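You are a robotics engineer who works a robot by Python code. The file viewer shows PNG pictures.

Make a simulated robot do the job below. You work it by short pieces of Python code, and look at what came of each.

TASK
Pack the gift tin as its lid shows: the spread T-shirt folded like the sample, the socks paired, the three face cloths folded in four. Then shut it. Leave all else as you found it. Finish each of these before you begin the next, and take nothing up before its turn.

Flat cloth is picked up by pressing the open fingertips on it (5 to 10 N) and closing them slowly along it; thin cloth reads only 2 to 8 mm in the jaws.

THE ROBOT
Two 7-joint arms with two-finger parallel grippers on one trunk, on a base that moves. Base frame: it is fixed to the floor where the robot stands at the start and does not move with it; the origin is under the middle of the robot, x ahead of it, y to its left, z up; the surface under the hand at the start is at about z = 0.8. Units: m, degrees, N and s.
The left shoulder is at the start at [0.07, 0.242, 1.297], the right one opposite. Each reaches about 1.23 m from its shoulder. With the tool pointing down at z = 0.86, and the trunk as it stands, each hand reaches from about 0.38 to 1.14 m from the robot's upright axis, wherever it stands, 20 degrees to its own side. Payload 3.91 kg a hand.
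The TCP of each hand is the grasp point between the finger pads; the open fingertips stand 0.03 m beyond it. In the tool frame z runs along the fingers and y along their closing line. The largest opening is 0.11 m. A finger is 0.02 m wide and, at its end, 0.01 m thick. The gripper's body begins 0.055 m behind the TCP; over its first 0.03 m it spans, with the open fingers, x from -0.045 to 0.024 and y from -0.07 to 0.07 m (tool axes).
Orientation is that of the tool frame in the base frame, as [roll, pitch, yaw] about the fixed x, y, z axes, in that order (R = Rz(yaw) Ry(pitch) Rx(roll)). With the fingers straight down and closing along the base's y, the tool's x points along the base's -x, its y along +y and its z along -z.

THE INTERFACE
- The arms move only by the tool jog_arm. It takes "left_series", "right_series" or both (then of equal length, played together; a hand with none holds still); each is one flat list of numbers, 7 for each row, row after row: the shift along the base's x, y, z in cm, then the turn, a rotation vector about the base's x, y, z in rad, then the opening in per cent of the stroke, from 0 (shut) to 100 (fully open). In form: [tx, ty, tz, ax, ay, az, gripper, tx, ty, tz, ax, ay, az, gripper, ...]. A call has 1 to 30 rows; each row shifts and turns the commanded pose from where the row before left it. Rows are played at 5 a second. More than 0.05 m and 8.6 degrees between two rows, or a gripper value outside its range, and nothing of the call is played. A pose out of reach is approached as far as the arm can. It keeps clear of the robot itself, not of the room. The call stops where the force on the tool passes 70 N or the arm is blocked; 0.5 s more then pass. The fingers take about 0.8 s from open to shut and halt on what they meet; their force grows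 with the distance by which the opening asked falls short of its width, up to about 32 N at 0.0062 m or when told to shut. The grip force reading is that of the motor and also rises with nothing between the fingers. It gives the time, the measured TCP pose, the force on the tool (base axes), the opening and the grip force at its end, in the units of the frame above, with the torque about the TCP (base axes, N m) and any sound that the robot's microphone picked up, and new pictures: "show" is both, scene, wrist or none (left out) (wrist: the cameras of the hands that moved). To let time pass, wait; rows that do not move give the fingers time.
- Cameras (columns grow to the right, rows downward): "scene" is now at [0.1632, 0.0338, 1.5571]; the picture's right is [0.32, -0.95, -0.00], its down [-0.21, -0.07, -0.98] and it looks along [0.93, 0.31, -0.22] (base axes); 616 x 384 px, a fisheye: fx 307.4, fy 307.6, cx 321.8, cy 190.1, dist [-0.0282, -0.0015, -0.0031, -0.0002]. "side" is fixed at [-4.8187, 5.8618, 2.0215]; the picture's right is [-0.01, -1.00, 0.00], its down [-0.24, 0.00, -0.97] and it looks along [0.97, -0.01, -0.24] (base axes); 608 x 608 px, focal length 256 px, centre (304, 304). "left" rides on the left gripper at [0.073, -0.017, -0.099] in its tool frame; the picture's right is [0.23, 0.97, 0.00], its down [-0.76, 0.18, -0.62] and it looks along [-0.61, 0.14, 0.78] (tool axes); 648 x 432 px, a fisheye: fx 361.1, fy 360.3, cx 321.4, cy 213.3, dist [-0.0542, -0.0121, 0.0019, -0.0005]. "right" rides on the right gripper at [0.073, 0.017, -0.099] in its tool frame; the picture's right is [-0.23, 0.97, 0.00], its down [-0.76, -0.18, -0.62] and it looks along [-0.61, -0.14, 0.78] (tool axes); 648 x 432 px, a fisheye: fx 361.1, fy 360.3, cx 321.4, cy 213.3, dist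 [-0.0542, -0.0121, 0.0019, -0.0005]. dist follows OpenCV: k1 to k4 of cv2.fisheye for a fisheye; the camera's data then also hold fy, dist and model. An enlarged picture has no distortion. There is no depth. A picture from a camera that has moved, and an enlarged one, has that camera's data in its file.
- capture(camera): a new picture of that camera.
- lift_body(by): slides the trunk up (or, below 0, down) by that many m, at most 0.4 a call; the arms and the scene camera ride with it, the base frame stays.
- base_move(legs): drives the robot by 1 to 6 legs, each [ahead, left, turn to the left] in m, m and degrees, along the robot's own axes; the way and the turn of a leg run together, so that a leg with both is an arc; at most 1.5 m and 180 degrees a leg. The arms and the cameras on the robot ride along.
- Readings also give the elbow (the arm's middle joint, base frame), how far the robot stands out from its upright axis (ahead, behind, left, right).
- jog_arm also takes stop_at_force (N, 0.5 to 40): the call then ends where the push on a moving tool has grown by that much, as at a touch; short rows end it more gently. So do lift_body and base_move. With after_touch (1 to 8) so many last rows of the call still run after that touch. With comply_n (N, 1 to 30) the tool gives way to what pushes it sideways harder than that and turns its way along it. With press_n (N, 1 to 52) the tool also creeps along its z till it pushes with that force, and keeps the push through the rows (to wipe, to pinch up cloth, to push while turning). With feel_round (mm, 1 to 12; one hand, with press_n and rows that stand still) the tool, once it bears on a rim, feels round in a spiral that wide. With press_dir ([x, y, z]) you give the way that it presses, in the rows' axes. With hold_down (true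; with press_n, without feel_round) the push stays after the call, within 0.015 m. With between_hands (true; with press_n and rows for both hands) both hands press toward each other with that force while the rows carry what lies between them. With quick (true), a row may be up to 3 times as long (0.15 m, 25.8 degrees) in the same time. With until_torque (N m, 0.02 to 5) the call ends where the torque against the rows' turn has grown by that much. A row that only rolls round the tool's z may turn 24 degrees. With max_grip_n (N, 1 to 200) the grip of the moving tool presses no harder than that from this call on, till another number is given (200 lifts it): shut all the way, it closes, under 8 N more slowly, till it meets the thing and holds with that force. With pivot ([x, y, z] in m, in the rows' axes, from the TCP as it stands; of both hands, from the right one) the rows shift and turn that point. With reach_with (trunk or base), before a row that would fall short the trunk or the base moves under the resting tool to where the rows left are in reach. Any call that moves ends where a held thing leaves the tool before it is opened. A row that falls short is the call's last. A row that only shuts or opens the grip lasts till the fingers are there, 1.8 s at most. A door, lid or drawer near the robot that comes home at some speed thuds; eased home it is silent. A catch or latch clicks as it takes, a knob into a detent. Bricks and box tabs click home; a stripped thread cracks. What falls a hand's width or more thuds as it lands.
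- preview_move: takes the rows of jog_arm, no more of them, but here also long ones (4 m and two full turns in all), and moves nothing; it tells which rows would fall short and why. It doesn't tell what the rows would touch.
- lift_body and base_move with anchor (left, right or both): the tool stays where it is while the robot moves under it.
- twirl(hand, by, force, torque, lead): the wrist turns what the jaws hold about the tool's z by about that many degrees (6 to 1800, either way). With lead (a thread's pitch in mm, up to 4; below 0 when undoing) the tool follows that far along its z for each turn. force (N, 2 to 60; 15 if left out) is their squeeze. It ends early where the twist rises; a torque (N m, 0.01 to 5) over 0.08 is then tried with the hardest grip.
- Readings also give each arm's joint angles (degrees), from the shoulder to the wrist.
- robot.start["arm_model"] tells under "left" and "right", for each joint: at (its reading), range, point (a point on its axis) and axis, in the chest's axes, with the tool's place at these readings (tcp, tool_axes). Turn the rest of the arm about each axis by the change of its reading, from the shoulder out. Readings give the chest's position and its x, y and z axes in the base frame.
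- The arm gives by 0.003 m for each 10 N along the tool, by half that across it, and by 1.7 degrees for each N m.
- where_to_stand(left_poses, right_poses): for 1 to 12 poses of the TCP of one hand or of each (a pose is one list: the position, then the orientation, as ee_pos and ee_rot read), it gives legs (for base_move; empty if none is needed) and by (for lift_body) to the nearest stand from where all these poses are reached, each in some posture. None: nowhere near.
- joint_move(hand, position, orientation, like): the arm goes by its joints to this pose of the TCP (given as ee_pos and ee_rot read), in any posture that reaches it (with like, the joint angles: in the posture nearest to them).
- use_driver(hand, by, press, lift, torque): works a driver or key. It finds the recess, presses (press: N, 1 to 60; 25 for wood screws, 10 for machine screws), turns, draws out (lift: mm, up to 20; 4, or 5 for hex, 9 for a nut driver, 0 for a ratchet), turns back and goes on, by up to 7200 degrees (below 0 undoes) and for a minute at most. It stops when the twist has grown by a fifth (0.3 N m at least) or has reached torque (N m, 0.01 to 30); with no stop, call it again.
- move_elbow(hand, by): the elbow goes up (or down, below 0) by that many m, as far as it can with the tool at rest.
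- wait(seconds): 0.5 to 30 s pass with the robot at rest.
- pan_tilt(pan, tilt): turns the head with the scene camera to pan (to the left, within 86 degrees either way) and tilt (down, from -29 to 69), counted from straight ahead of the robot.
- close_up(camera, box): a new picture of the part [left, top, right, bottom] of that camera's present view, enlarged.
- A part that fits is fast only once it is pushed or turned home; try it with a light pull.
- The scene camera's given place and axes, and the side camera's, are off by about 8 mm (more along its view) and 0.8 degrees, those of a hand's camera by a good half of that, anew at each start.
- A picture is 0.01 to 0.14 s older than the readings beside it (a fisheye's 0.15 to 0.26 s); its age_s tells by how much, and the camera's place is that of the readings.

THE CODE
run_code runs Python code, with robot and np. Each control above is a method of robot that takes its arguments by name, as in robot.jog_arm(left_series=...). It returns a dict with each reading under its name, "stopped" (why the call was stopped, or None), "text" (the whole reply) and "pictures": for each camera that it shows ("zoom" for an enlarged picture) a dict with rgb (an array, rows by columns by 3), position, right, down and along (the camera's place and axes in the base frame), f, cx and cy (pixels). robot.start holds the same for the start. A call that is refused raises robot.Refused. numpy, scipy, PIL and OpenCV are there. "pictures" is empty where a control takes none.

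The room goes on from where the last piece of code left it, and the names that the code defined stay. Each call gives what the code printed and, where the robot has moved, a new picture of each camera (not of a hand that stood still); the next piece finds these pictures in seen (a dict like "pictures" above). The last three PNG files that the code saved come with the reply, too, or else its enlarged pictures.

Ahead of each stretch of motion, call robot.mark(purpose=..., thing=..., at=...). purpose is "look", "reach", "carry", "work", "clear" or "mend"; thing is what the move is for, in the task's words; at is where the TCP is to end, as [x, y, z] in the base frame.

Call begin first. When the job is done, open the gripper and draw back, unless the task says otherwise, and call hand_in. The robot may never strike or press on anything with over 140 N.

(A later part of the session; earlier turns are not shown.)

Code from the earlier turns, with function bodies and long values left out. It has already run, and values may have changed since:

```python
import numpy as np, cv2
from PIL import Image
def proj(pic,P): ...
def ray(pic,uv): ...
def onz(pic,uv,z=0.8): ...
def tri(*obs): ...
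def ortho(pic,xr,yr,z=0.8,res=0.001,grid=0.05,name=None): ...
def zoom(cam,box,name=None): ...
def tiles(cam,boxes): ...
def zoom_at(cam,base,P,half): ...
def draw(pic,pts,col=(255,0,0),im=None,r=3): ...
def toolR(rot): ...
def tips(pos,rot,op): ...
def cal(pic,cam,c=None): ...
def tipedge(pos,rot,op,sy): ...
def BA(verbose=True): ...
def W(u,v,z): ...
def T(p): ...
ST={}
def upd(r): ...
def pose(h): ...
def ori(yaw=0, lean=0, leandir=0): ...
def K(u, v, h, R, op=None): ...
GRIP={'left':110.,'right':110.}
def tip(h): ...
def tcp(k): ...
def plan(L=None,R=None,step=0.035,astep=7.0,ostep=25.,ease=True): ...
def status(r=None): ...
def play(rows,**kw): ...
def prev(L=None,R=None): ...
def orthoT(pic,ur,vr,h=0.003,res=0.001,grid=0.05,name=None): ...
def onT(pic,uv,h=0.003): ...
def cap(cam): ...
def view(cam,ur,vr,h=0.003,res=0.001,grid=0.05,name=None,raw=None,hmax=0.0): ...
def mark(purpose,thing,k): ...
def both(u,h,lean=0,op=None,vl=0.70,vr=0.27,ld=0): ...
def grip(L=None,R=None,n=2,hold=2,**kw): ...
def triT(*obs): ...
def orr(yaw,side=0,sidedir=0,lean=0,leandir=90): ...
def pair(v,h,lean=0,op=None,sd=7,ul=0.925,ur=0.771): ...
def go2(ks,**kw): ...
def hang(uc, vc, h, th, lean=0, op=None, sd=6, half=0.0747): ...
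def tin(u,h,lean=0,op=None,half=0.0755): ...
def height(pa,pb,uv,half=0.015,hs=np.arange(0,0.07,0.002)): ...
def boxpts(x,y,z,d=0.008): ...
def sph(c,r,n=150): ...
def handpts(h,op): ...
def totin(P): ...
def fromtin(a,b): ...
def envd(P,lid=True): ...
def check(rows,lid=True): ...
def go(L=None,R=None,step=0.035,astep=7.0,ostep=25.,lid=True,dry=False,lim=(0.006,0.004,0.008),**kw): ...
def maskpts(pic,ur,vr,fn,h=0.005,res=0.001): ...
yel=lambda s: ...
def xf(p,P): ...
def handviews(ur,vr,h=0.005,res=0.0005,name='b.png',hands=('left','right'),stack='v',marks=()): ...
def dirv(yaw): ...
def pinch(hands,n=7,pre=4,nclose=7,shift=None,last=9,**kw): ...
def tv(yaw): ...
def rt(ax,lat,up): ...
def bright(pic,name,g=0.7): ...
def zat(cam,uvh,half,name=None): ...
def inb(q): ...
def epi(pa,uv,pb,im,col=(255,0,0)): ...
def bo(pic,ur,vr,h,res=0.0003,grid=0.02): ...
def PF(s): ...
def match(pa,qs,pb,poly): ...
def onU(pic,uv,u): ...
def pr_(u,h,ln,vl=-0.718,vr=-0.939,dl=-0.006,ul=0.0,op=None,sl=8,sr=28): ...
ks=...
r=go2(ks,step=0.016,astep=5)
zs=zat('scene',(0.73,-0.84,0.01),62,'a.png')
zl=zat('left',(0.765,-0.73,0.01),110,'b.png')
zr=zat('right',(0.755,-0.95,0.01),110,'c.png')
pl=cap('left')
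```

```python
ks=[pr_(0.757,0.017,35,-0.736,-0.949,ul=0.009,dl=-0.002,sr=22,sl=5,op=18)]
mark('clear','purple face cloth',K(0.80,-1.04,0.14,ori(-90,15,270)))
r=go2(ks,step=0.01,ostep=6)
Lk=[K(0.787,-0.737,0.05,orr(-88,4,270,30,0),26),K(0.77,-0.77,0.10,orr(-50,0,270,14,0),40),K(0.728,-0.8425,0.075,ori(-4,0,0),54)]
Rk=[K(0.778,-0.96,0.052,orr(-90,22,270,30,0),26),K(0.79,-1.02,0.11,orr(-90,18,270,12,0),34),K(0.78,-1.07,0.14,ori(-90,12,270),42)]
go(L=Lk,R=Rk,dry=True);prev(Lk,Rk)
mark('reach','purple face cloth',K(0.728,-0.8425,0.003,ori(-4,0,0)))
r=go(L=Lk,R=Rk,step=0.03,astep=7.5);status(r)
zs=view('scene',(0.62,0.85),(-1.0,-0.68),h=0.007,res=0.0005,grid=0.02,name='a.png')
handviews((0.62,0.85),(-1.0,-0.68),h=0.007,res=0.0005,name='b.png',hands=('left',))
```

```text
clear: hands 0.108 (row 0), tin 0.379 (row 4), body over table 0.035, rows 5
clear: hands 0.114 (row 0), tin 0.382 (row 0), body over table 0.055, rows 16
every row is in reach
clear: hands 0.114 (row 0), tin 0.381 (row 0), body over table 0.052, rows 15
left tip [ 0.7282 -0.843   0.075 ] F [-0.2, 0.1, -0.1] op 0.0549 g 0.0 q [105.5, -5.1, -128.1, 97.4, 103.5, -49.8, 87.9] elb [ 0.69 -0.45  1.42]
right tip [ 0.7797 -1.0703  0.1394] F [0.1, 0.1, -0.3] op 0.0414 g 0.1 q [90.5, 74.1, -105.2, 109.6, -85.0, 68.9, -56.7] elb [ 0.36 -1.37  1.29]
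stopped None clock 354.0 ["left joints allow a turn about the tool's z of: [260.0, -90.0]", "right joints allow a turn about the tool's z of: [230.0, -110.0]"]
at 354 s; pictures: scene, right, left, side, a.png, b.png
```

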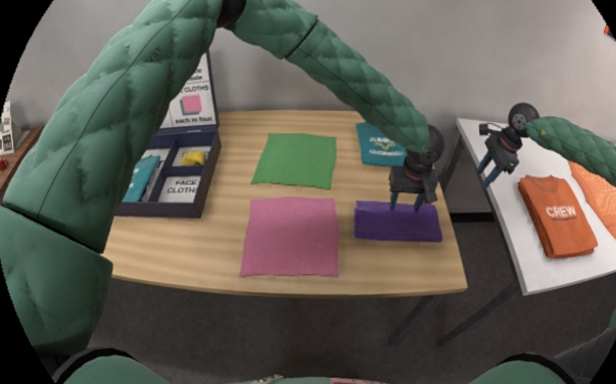

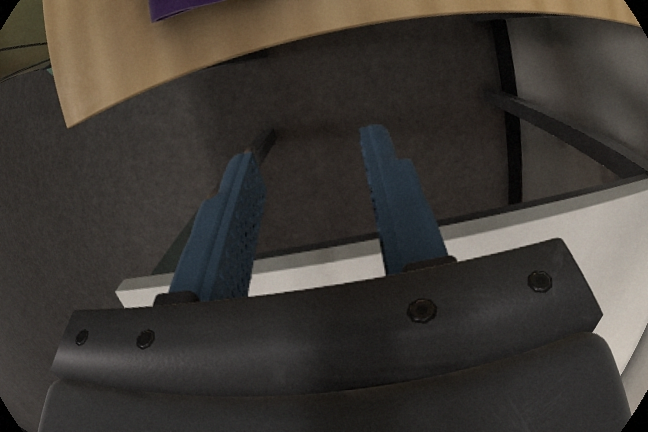

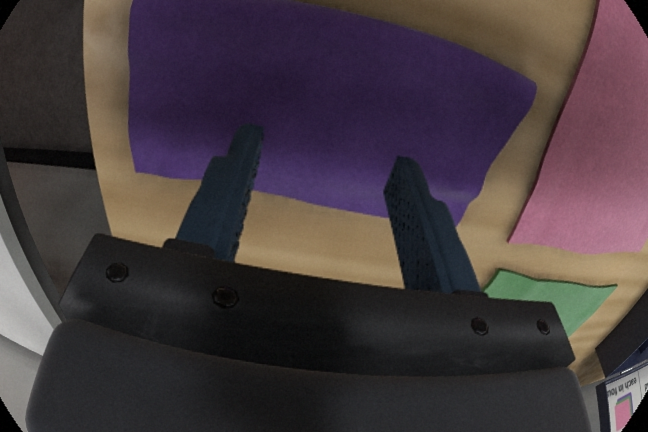

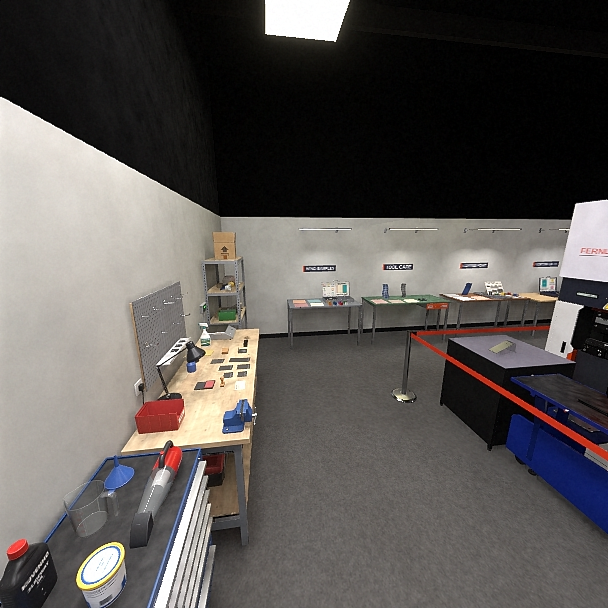

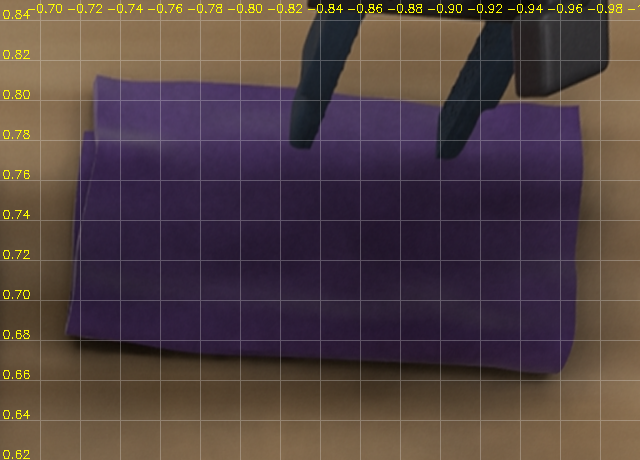

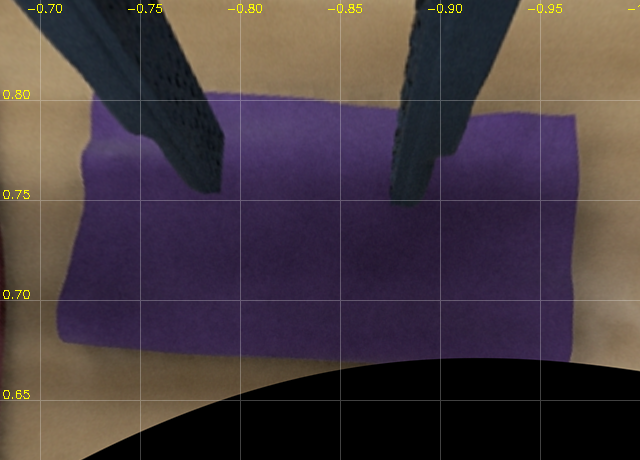

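```python
R0=ori(-3.3,0,0)
Lk=[K(0.812,-0.847,0.04,R0,100),K(0.824,-0.848,0.010,R0,106),K(0.820,-0.8478,0.0,R0),K(0.787,-0.846,0.0,R0)]
go(L=Lk,dry=True);prev(Lk,None)
mark('mend','purple face cloth',Lk[-1])
r=go(L=Lk,step=np.array([0.03,0.015,0.006,0.006]));status(r)
zs=view('scene',(0.62,0.85),(-1.0,-0.68),h=0.007,res=0.0005,grid=0.02,name='a.png',raw='c.png')
handviews((0.62,0.85),(-1.0,-0.68),h=0.007,res=0.0005,name='b.png',hands=('left',))
```

```text
clear: hands 0.102 (row 2), tin 0.505 (row 6), body over table 0.085, rows 7
every row is in reach
clear: hands 0.102 (row 1), tin 0.505 (row 13), body over table 0.085, rows 14
left tip [ 7.873e-01 -8.454e-01  1.000e-04] F [0.1, -0.2, -0.3] op 0.1042 g 0.1 q [93.9, -3.3, -125.2, 86.3, 96.5, -54.8, 83.3] elb [ 0.71 -0.43  1.31]
right tip [ 0.7798 -1.0703  0.1392] F [-0.1, 0.2, -0.1] op 0.0414 g 0.0 q [90.5, 74.2, -105.2, 109.7, -84.9, 68.9, -56.7] elb [ 0.36 -1.37  1.29]
stopped None clock 357.5 ["left joints allow a turn about the tool's z of: [250.0, -90.0]"]
at 358 s; pictures: scene, left, side, c.png, a.png, b.png
```

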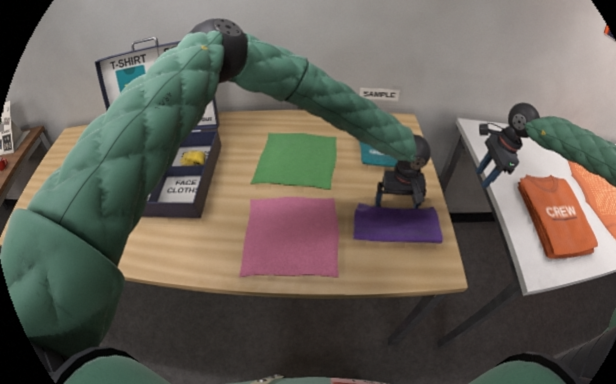

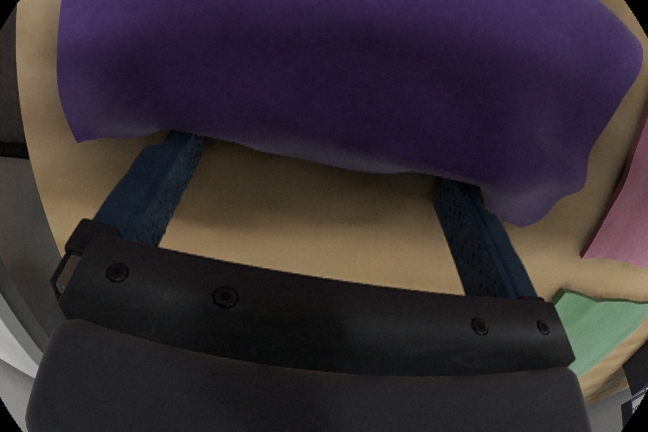

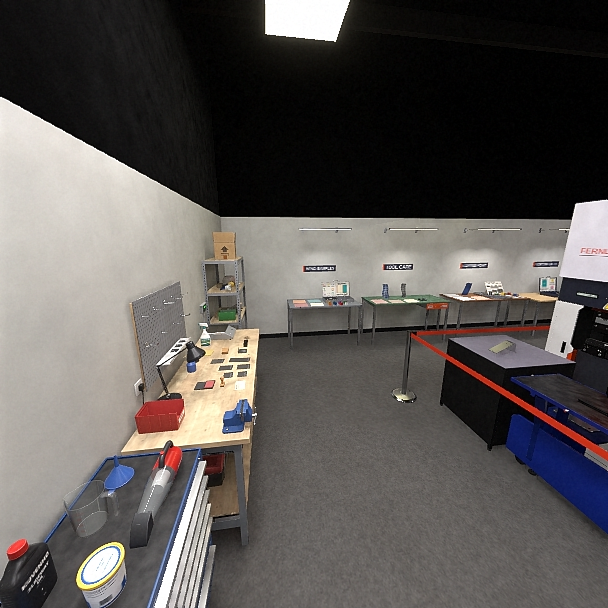

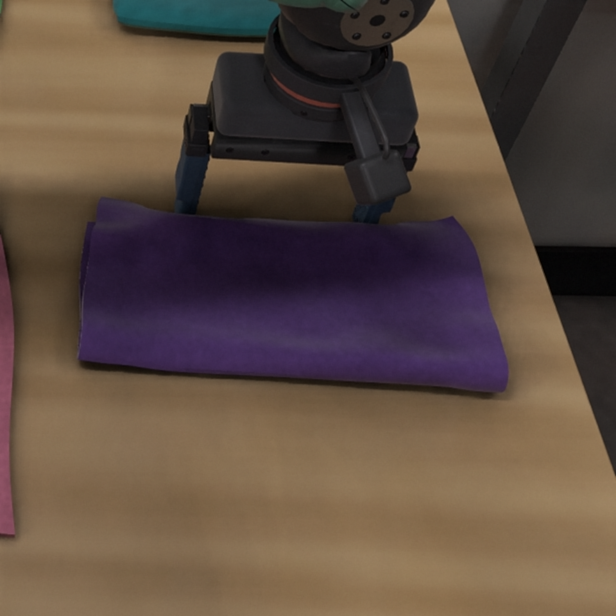

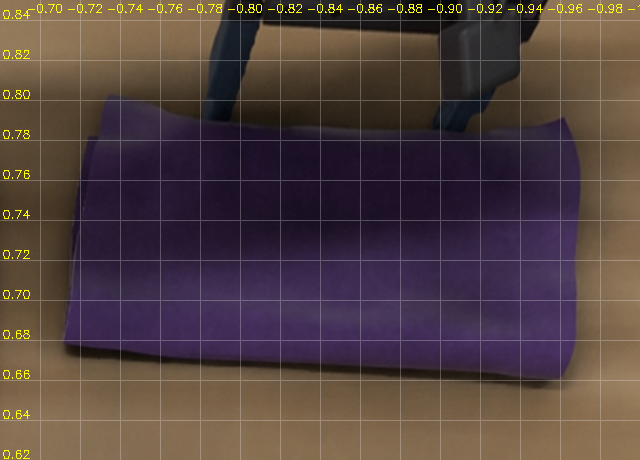

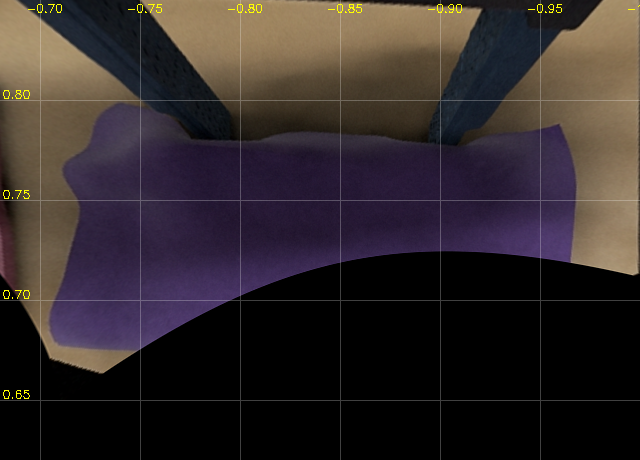

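```python
Lk=[K(0.784,-0.846,0.0085,R0),K(0.735,-0.843,0.0095,R0)]
mark('mend','purple face cloth',Lk[-1])
r=go(L=Lk,step=np.array([0.004,0.008]));status(r)
zs=view('scene',(0.62,0.85),(-1.0,-0.68),h=0.007,res=0.0005,grid=0.02,name='a.png',raw='c.png')
handviews((0.62,0.85),(-1.0,-0.68),h=0.007,res=0.0005,name='b.png',hands=('left',))
```

```text
clear: hands 0.113 (row 2), tin 0.502 (row 9), body over table 0.087, rows 10
left tip [ 0.7349 -0.843   0.0088] F [0.0, 0.1, -0.2] op 0.1041 g 0.0 q [95.7, -3.2, -125.6, 93.2, 94.1, -53.9, 89.7] elb [ 0.71 -0.43  1.33]
right tip [ 0.7798 -1.0703  0.1393] F [0.1, -0.2, -0.4] op 0.0414 g 0.1 q [90.9, 74.1, -105.8, 109.6, -84.9, 68.7, -56.7] elb [ 0.36 -1.37  1.29]
stopped None clock 360.5 ["left joints allow a turn about the tool's z of: [260.0, -80.0]"]
at 361 s; pictures: scene, left, side, c.png, a.png, b.png
```

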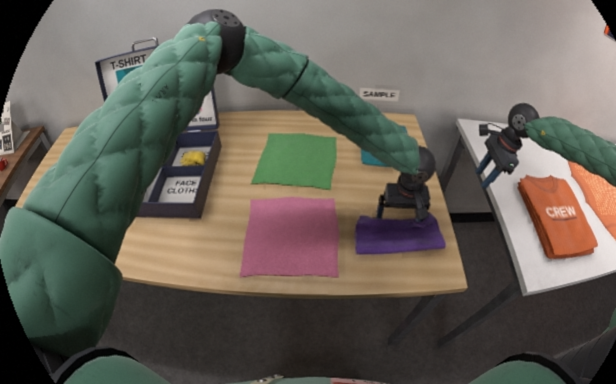

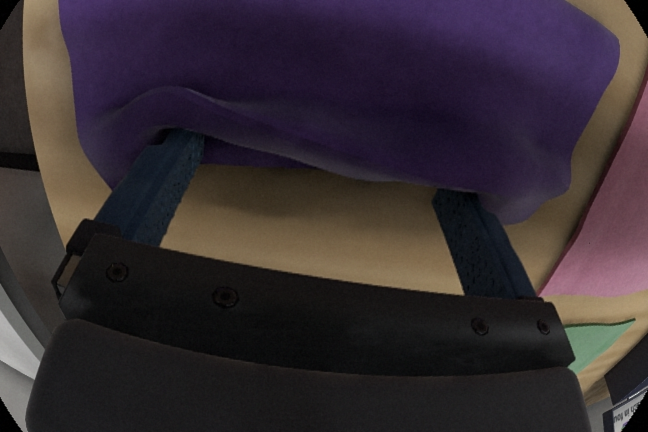

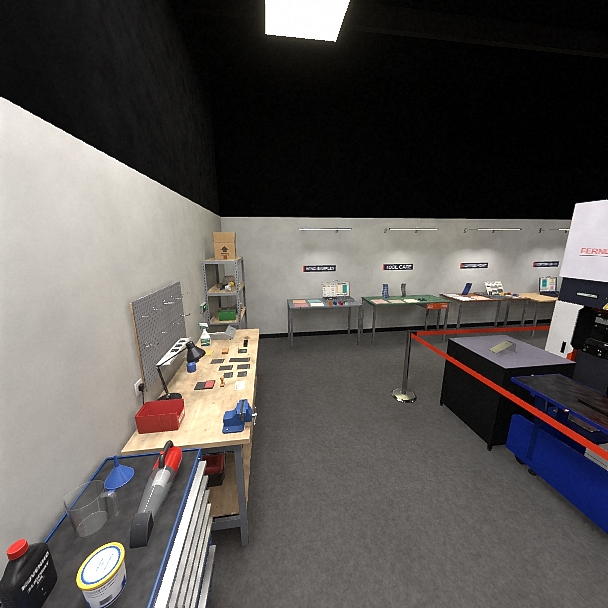

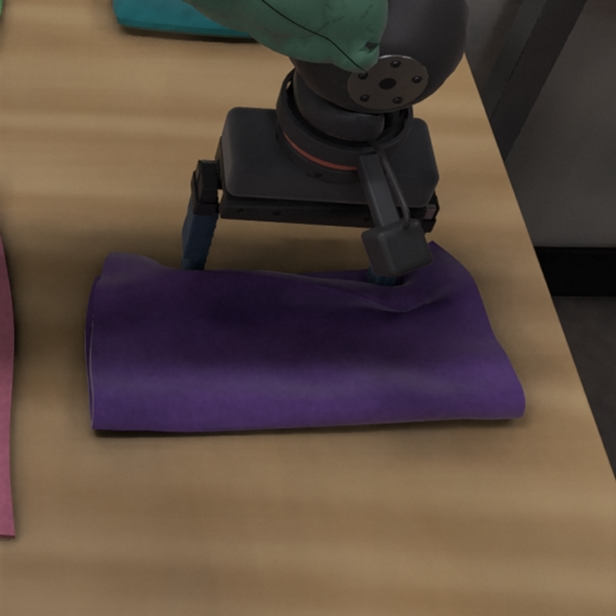

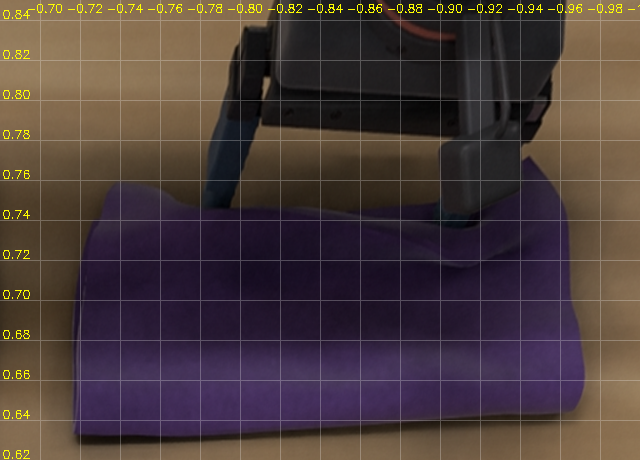

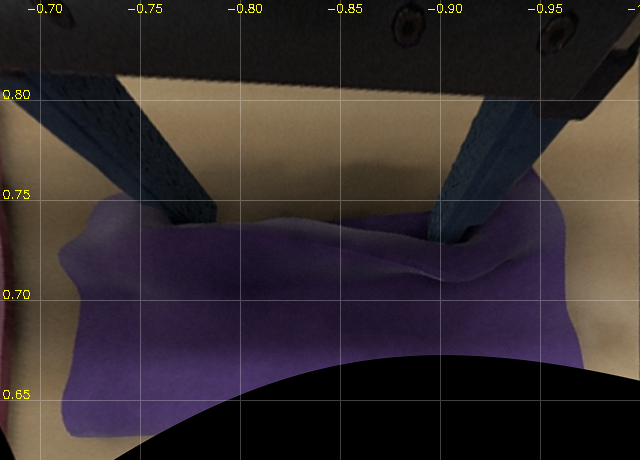

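```python
Lk=[K(0.752,-0.843,0.022,R0),K(0.765,-0.82,0.07,ori(-30,0,0),70),K(0.765,-0.775,0.075,ori(-75,0,0),42)]
mark('mend','purple face cloth',Lk[-1])
r=go(L=Lk,step=np.array([0.008,0.025,0.03]),astep=7.5);status(r)
zs=view('scene',(0.60,0.83),(-1.0,-0.68),h=0.007,res=0.0005,grid=0.02,name='a.png',raw='c.png')
zl=zat('left',(0.72,-0.80,0.005),200,'b.png')
```

```text
clear: hands 0.116 (row 3), tin 0.426 (row 13), body over table 0.095, rows 14
left tip [ 0.7649 -0.775   0.0757] F [-0.1, 0.2, -0.2] op 0.0409 g 0.1 q [98.6, 6.4, -121.2, 99.1, 94.1, -58.8, 14.1] elb [ 0.71 -0.34  1.36]
right tip [ 0.7798 -1.0702  0.1396] F [-0.2, 0.1, 0.1] op 0.0414 g 0.0 q [90.9, 74.1, -105.7, 109.6, -84.8, 68.7, -56.8] elb [ 0.36 -1.37  1.29]
stopped None clock 364.0 ["left joints allow a turn about the tool's z of: [180.0, -160.0]"]
at 364 s; pictures: scene, left, side, c.png, a.png, b.png
```

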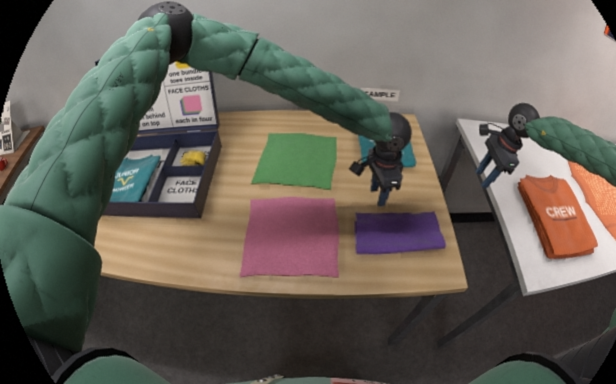

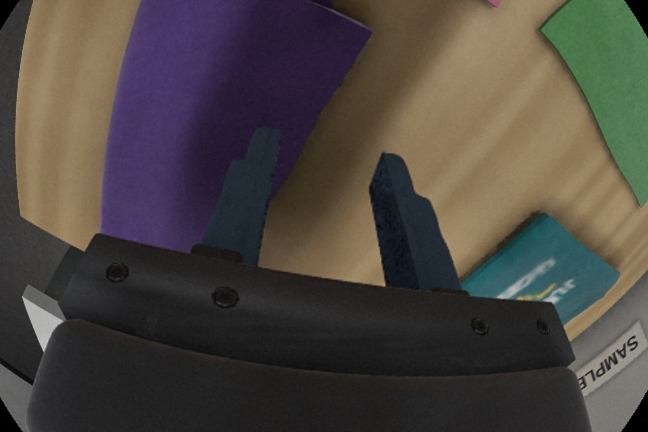

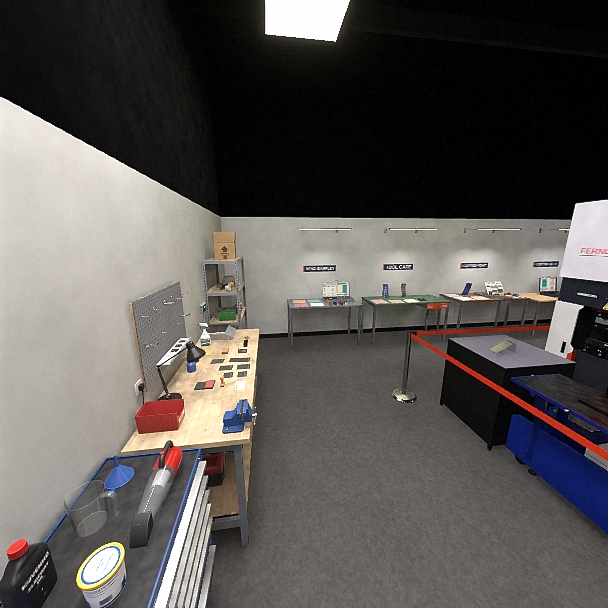

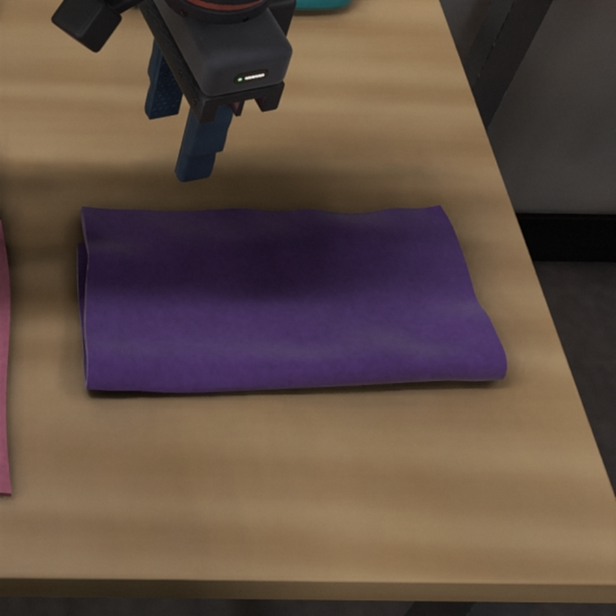

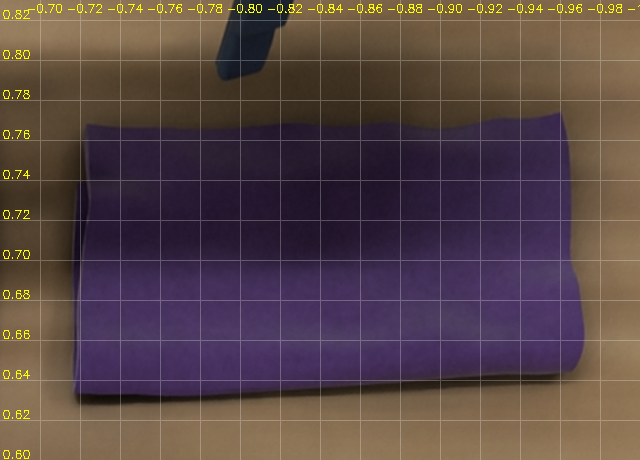

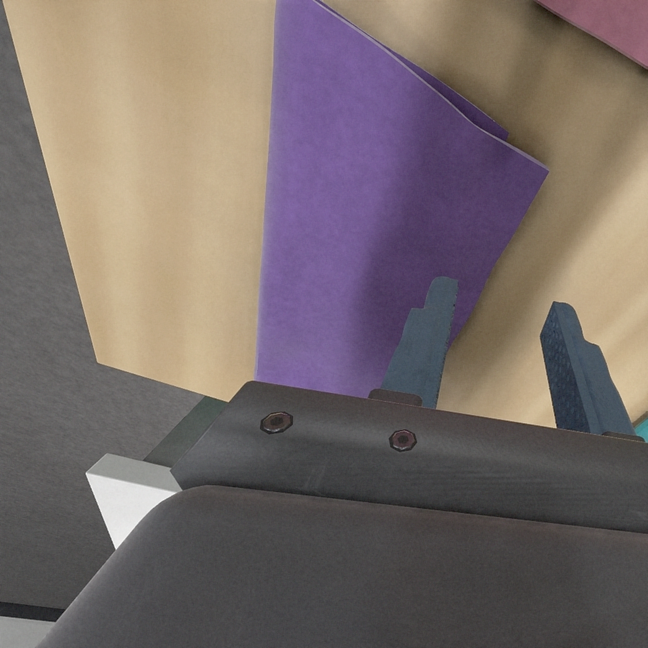

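```python
R5=ori(-89,5,0)
Lk=[K(0.763,-0.750,0.05,ori(-85,4,0),36),K(0.761,-0.740,0.028,R5,36)]
Rk=[K(0.772,-0.975,0.07,ori(-89,6,320),36),K(0.767,-0.942,0.028,R5,36)]
go(L=Lk,R=Rk,dry=True)
mark('mend','purple face cloth',K(0.75,-0.942,0.002,R5))
r=go(L=Lk,R=Rk,step=0.03);status(r)
A=bo(cap('left'),(0.70,0.80),(-0.79,-0.69),0.004,res=0.0002,grid=0.01);B=bo(cap('right'),(0.70,0.80),(-1.0,-0.90),0.004,res=0.0002,grid=0.01)
Image.fromarray(np.hstack([A,B])).save('a.png')
```

```text
clear: hands 0.050 (row 6), tin 0.374 (row 6), body over table 0.107, rows 7
clear: hands 0.050 (row 7), tin 0.374 (row 7), body over table 0.107, rows 8
left tip [ 0.7608 -0.74    0.0277] F [-0.2, -0.3, 0.0] op 0.0349 g 0.1 q [94.4, 9.3, -122.0, 97.9, 95.5, -58.7, -4.4] elb [ 0.71 -0.31  1.32]
right tip [ 0.7665 -0.9417  0.0287] F [0.0, -0.2, 0.1] op 0.0354 g 0.0 q [85.2, 58.0, -111.2, 110.9, -98.4, 70.4, -36.3] elb [ 0.49 -1.3   1.26]
stopped None clock 366.0 ["left joints allow a turn about the tool's z of: [160.0, -190.0]", "right joints allow a turn about the tool's z of: [210.0, -130.0]"]
at 366 s; pictures: scene, right, left, side, a.png
```

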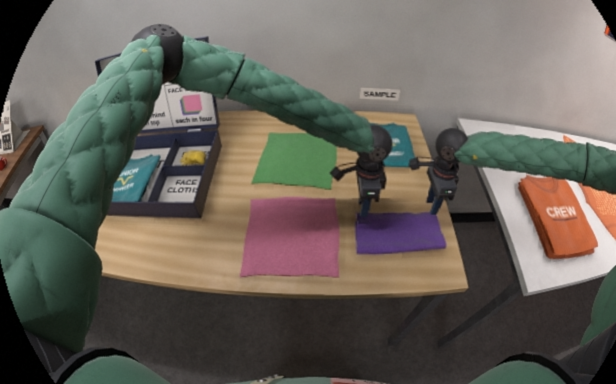

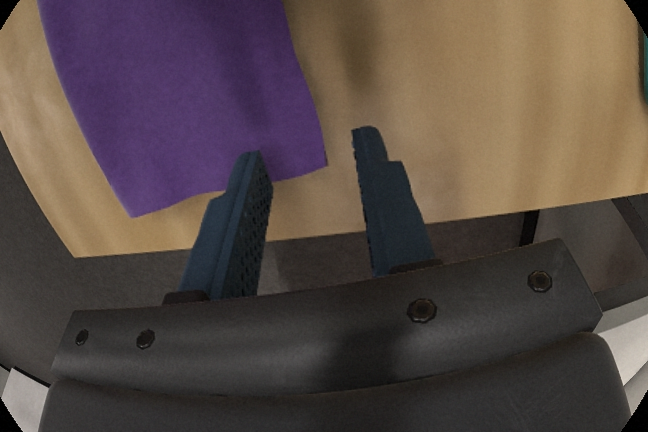

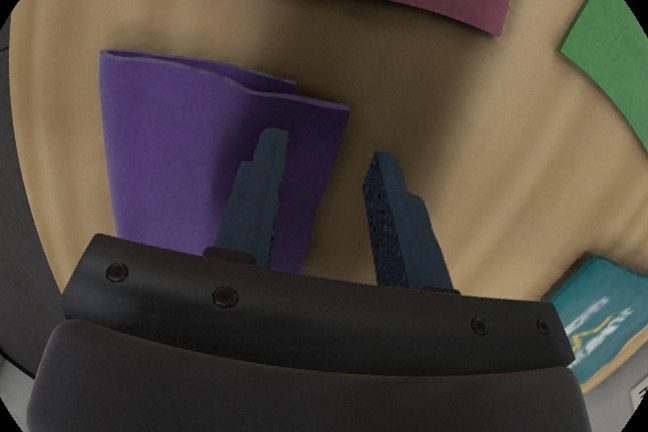

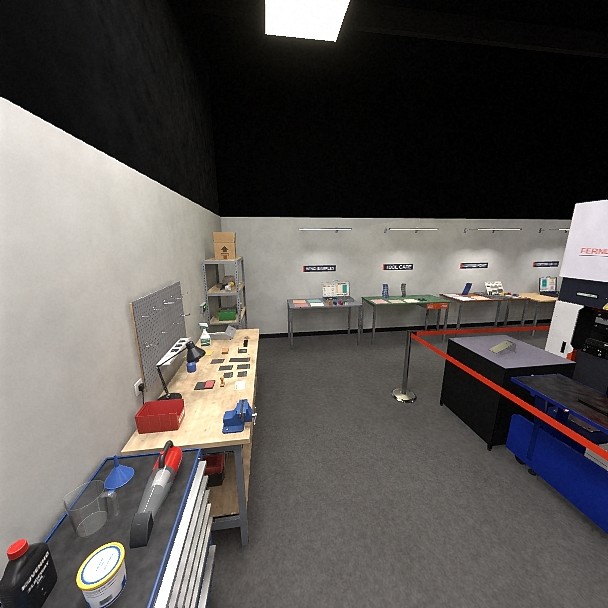

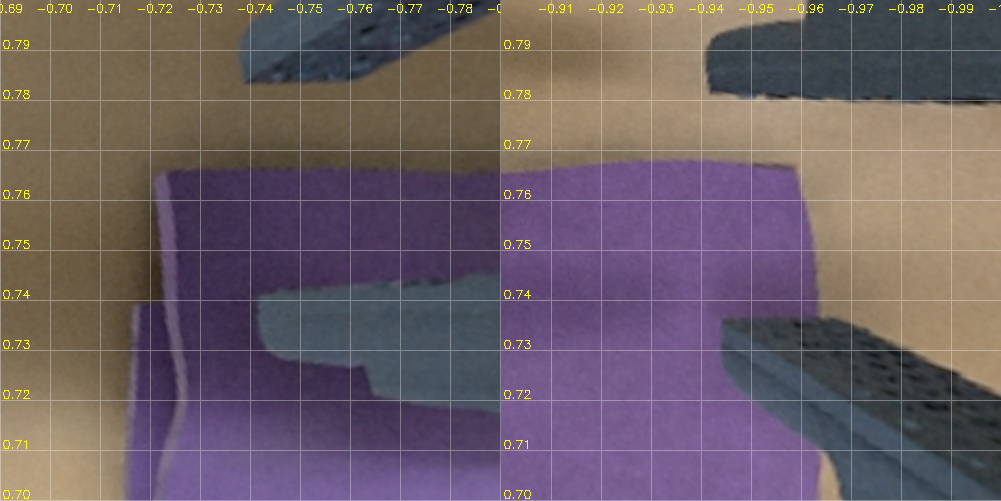

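```python
GRIP['left']=35;GRIP['right']=35.4
r=go(L=[K(0.7655,-0.739,0.009,R5)],R=[K(0.7675,-0.944,0.009,R5)],step=0.015)
d=W(-1,0,0)
r=pinch(['left','right'],n=7,shift=d*0.0155,max_grip_n=25,press_dir=[0,0,-1])
def pq(ul,ur,h,ln,vl,vr,op=None,yaw=-89): return (K(ul,vl,h,ori(yaw,abs(ln),0 if ln>=0 else 180),op),K(ur,vr,h,ori(yaw,abs(ln),0 if ln>=0 else 180),op))
if min(ST['left_opening'],ST['right_opening'])>0.0015:
    ks=[pq(0.735,0.737,0.030,12,-0.739,-0.944),pq(0.680,0.684,0.078,12,-0.738,-0.944),pq(0.620,0.628,0.108,3,-0.736,-0.943)]
    mark('mend','purple face cloth',ks[-1][1])
    r=go2(ks,step=0.018);status(r)
zs=zat('scene',(0.68,-0.84,0.05),70,'a.png')
handviews((0.58,0.80),(-1.0,-0.68),h=0.003,res=0.0006,name='b.png',stack='h')
```

```text
clear: hands 0.051 (row 0), tin 0.369 (row 2), body over table 0.088, rows 3
left tip [ 0.751  -0.7394  0.0025] F [2.1, 0.8, 8.2] op 0.0046 g 27.3 q [92.0, 9.1, -122.9, 97.3, 93.2, -57.1, -3.9] elb [ 0.71 -0.32  1.3 ]
right tip [ 0.7533 -0.9439  0.0039] F [2.0, 0.7, 9.0] op 0.0046 g 24.7 q [82.6, 58.4, -111.6, 110.8, -100.7, 67.7, -36.0] elb [ 0.48 -1.3   1.25]
stopped None clock 369.8 ["left joints allow a turn about the tool's z of: [160.0, -190.0]", "right joints allow a turn about the tool's z of: [210.0, -130.0]"]
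clear: hands 0.053 (row 2), tin 0.368 (row 0), body over table 0.086, rows 12
left tip [ 0.6189 -0.7355  0.1053] F [-0.1, -0.1, 0.0] op 0.0025 g 21.0 q [101.6, 9.6, -121.0, 117.9, 90.0, -58.6, 15.3] elb [ 0.7  -0.31  1.39]
right tip [ 0.6269 -0.9435  0.1045] F [0.2, 0.0, 0.0] op 0.0025 g 32.5 q [88.7, 70.0, -111.4, 131.8, -103.2, 75.1, -27.4] elb [ 0.39 -1.35  1.28]
stopped None clock 372.7 ["left joints allow a turn about the tool's z of: [180.0, -180.0]", "right joints allow a turn about the tool's z of: [200.0, -140.0]"]
at 373 s; pictures: scene, right, left, side, a.png, b.png
```

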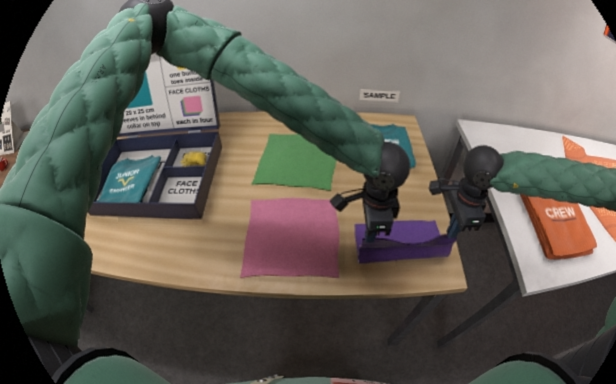

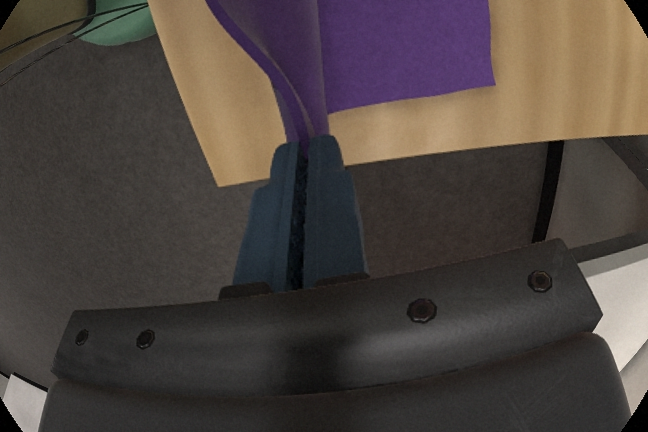

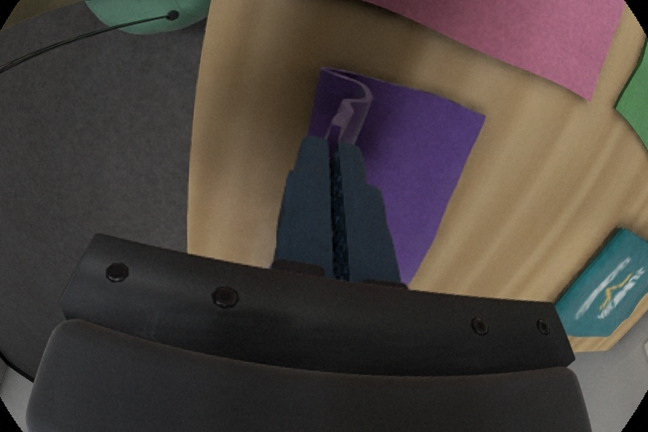

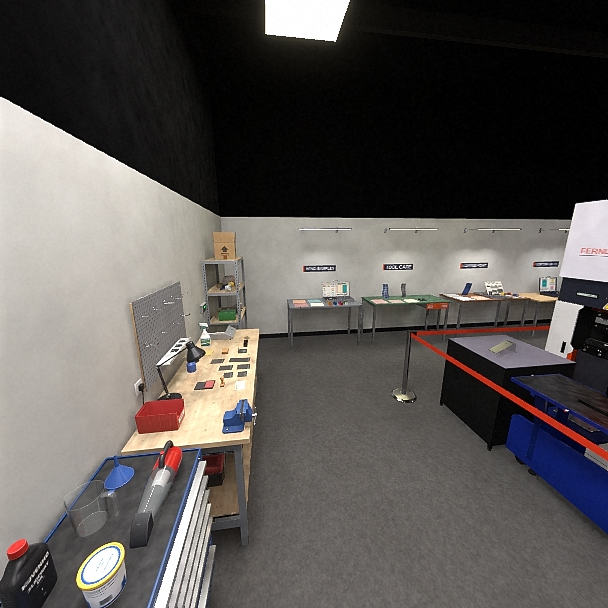

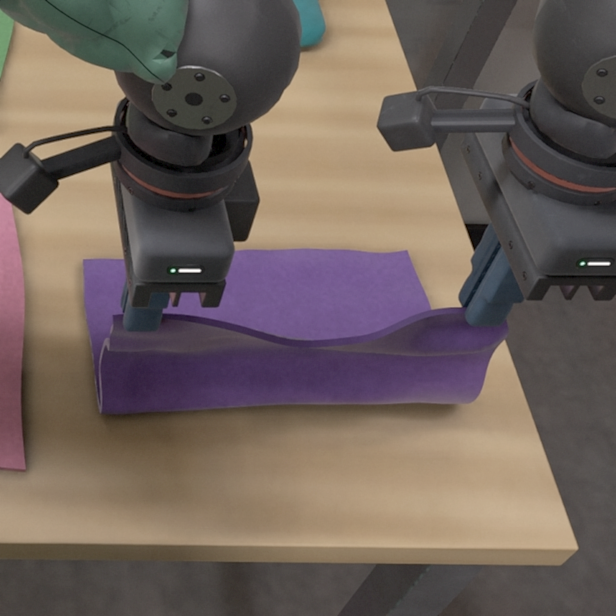

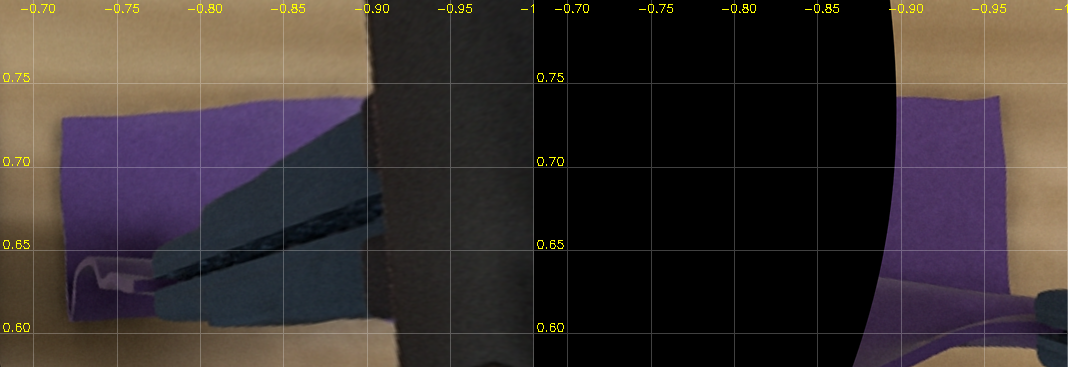

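```python
zs=zat('scene',(0.62,-0.84,0.10),62,'a.png')
zl=zat('left',(0.62,-0.73,0.10),90,'b.png')
zr=zat('right',(0.627,-0.94,0.10),90,'c.png')
pl=cap('left');pr=cap('right')
print(onT(pl,(485,116),0.003),onT(pr,(494,85),0.003))
```

```text
[[ 0.7290666 -0.7172676  0.003    ]] [[ 0.74182669 -0.95890491  0.003     ]]
at 373 s; pictures: a.png, b.png, c.png
```

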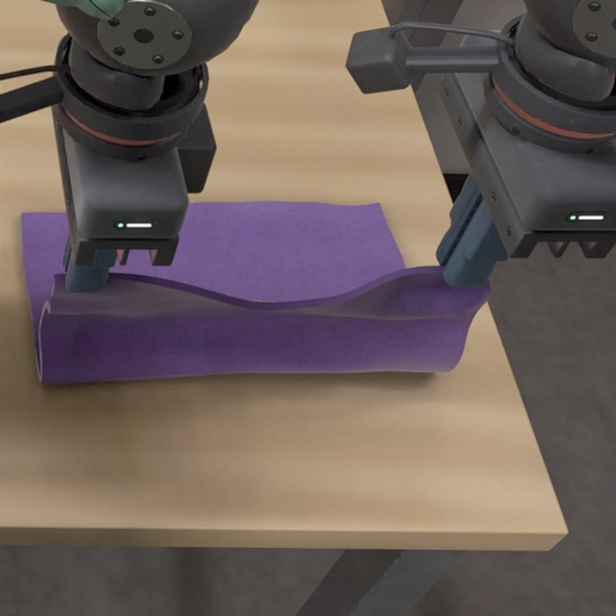

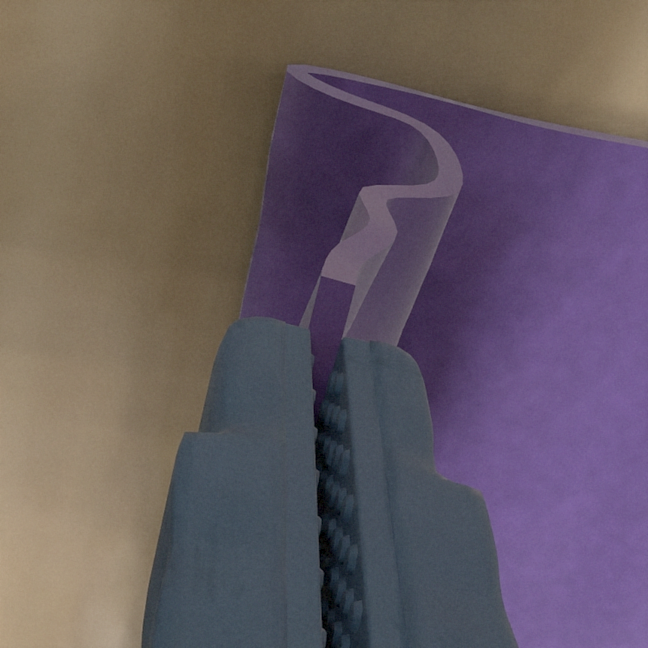

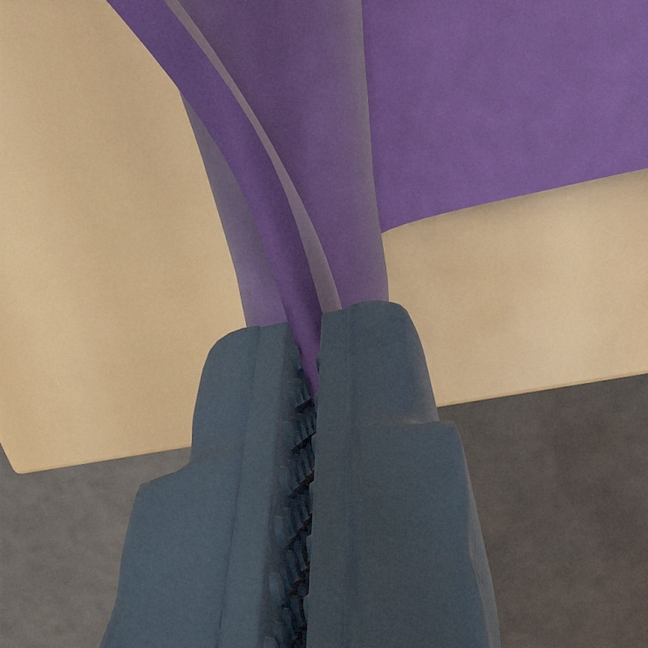

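```python
print(triT((zs,(55,276)),(zl,(338,280))))
ks=[pq(0.668,0.679,0.058,20,-0.734,-0.9435,yaw=-87),pq(0.717,0.730,0.013,32,-0.7325,-0.944,yaw=-87)]
mark('work','purple face cloth',ks[-1][1])
r=go2(ks,step=0.016);status(r)
zs=zat('scene',(0.68,-0.84,0.01),62,'a.png')
zl=zat('left',(0.71,-0.73,0.01),110,'b.png')
zr=zat('right',(0.725,-0.945,0.01),110,'c.png')
```

```text
(array([ 0.6194, -0.7187,  0.1055]), array([0.0011, 0.0011]))
clear: hands 0.056 (row 0), tin 0.362 (row 10), body over table 0.048, rows 11
left tip [ 0.7177 -0.7331  0.0125] F [-0.3, 0.1, 0.4] op 0.0025 g 21.4 q [85.3, 11.0, -116.0, 88.6, 117.8, -72.0, -20.4] elb [ 0.71 -0.3   1.24]
right tip [ 0.7296 -0.9435  0.013 ] F [-0.4, -0.3, 0.3] op 0.0024 g 32.0 q [82.3, 52.5, -111.5, 100.2, -76.9, 85.0, -48.5] elb [ 0.53 -1.26  1.24]
stopped None clock 376.3 ["left joints allow a turn about the tool's z of: [150.0, -210.0]", "right joints allow a turn about the tool's z of: [230.0, -120.0]"]
at 376 s; pictures: scene, right, left, side, a.png, b.png, c.png
```

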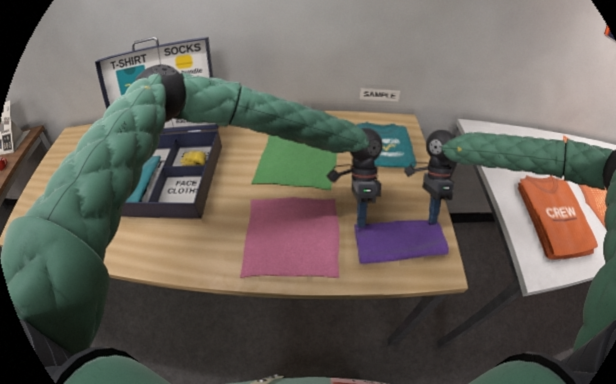

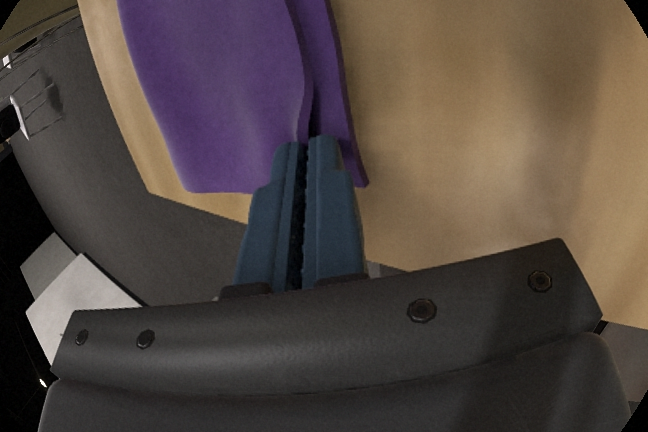

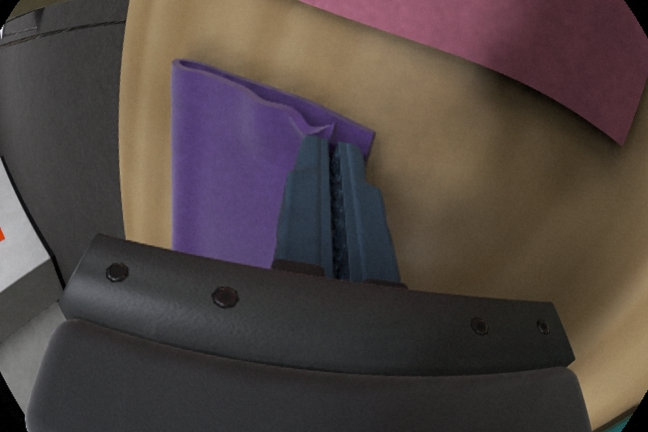

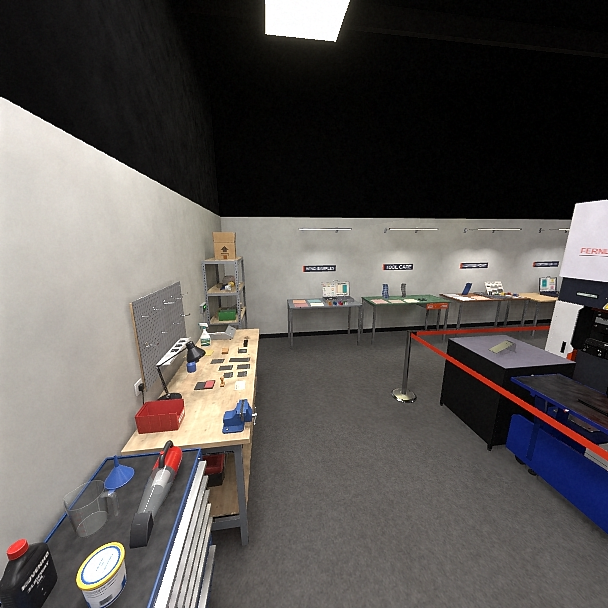

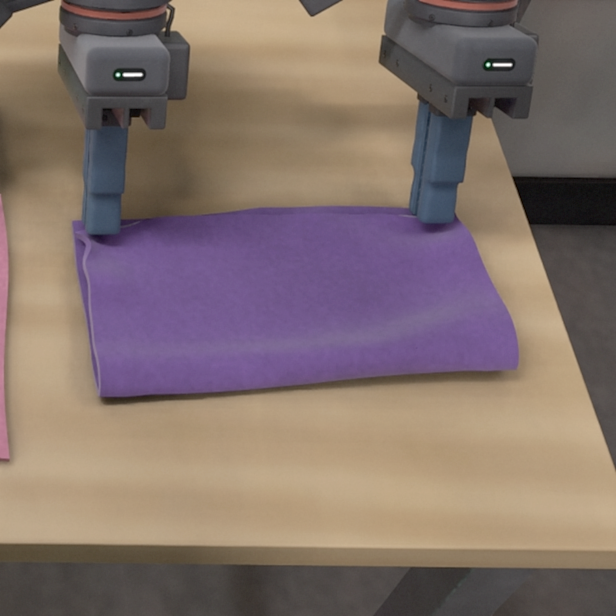

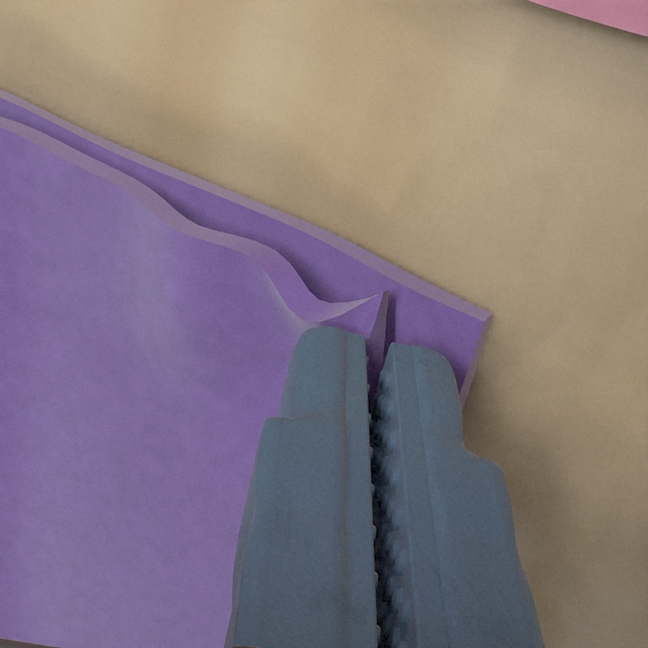

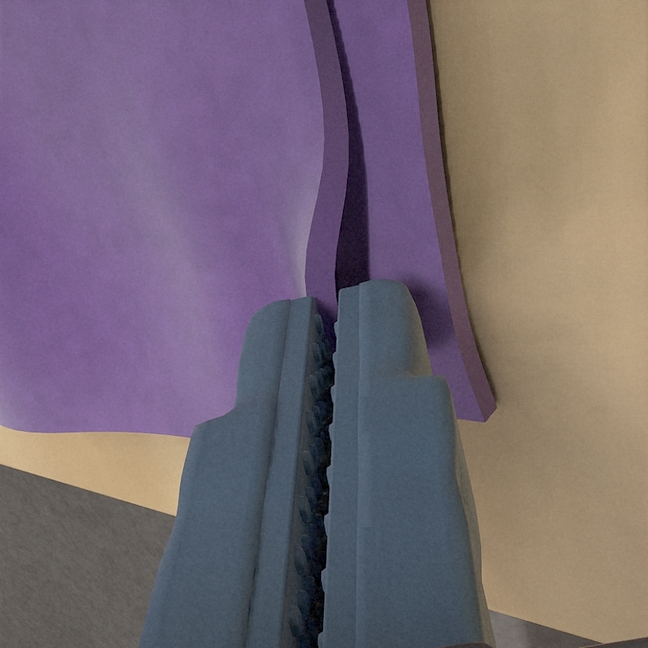

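```python
r=go2([pq(0.720,0.735,0.012,32,-0.7325,-0.944,yaw=-87)],step=0.005)
mark('clear','purple face cloth',K(0.78,-1.07,0.14,ori(-90,12,270)))
r=grip(L=14,R=14,n=2,hold=1)
Lk=[K(0.742,-0.733,0.042,ori(-85,28,0),22),K(0.725,-0.765,0.085,ori(-45,12,0),38),K(0.678,-0.84,0.06,ori(3,0,0),52)]
Rk=[K(0.757,-0.95,0.044,ori(-87,28,0),22),K(0.775,-1.02,0.10,ori(-88,16,320),30),K(0.78,-1.07,0.14,ori(-90,12,270),36)]
mark('reach','purple face cloth',K(0.678,-0.84,0.003,ori(3,0,0)))
r=go(L=Lk,R=Rk,step=0.03,astep=7.5);status(r)
zs=view('scene',(0.58,0.80),(-1.0,-0.68),h=0.007,res=0.0005,grid=0.02,name='a.png',raw='c.png')
A=bo(cap('left'),(0.58,0.80),(-1.0,-0.68),0.007,res=0.0005,grid=0.02);Image.fromarray(A).save('b.png')
```

```text
clear: hands 0.060 (row 0), tin 0.362 (row 2), body over table 0.047, rows 3
clear: hands 0.063 (row 0), tin 0.365 (row 0), body over table 0.061, rows 16
left tip [ 0.6774 -0.8398  0.06  ] F [-0.4, -0.1, 0.0] op 0.0514 g 0.0 q [104.4, -5.8, -128.1, 102.2, 97.9, -49.0, 103.0] elb [ 0.7  -0.45  1.41]
right tip [ 0.7805 -1.0703  0.1392] F [0.1, -0.1, -0.2] op 0.0363 g 0.0 q [88.8, 73.9, -103.7, 109.3, -85.5, 69.2, -56.8] elb [ 0.36 -1.37  1.29]
stopped None clock 386.7 ["left joints allow a turn about the tool's z of: [270.0, -70.0]", "right joints allow a turn about the tool's z of: [230.0, -110.0]"]
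at 387 s; pictures: scene, right, left, side, c.png, a.png, b.png
```

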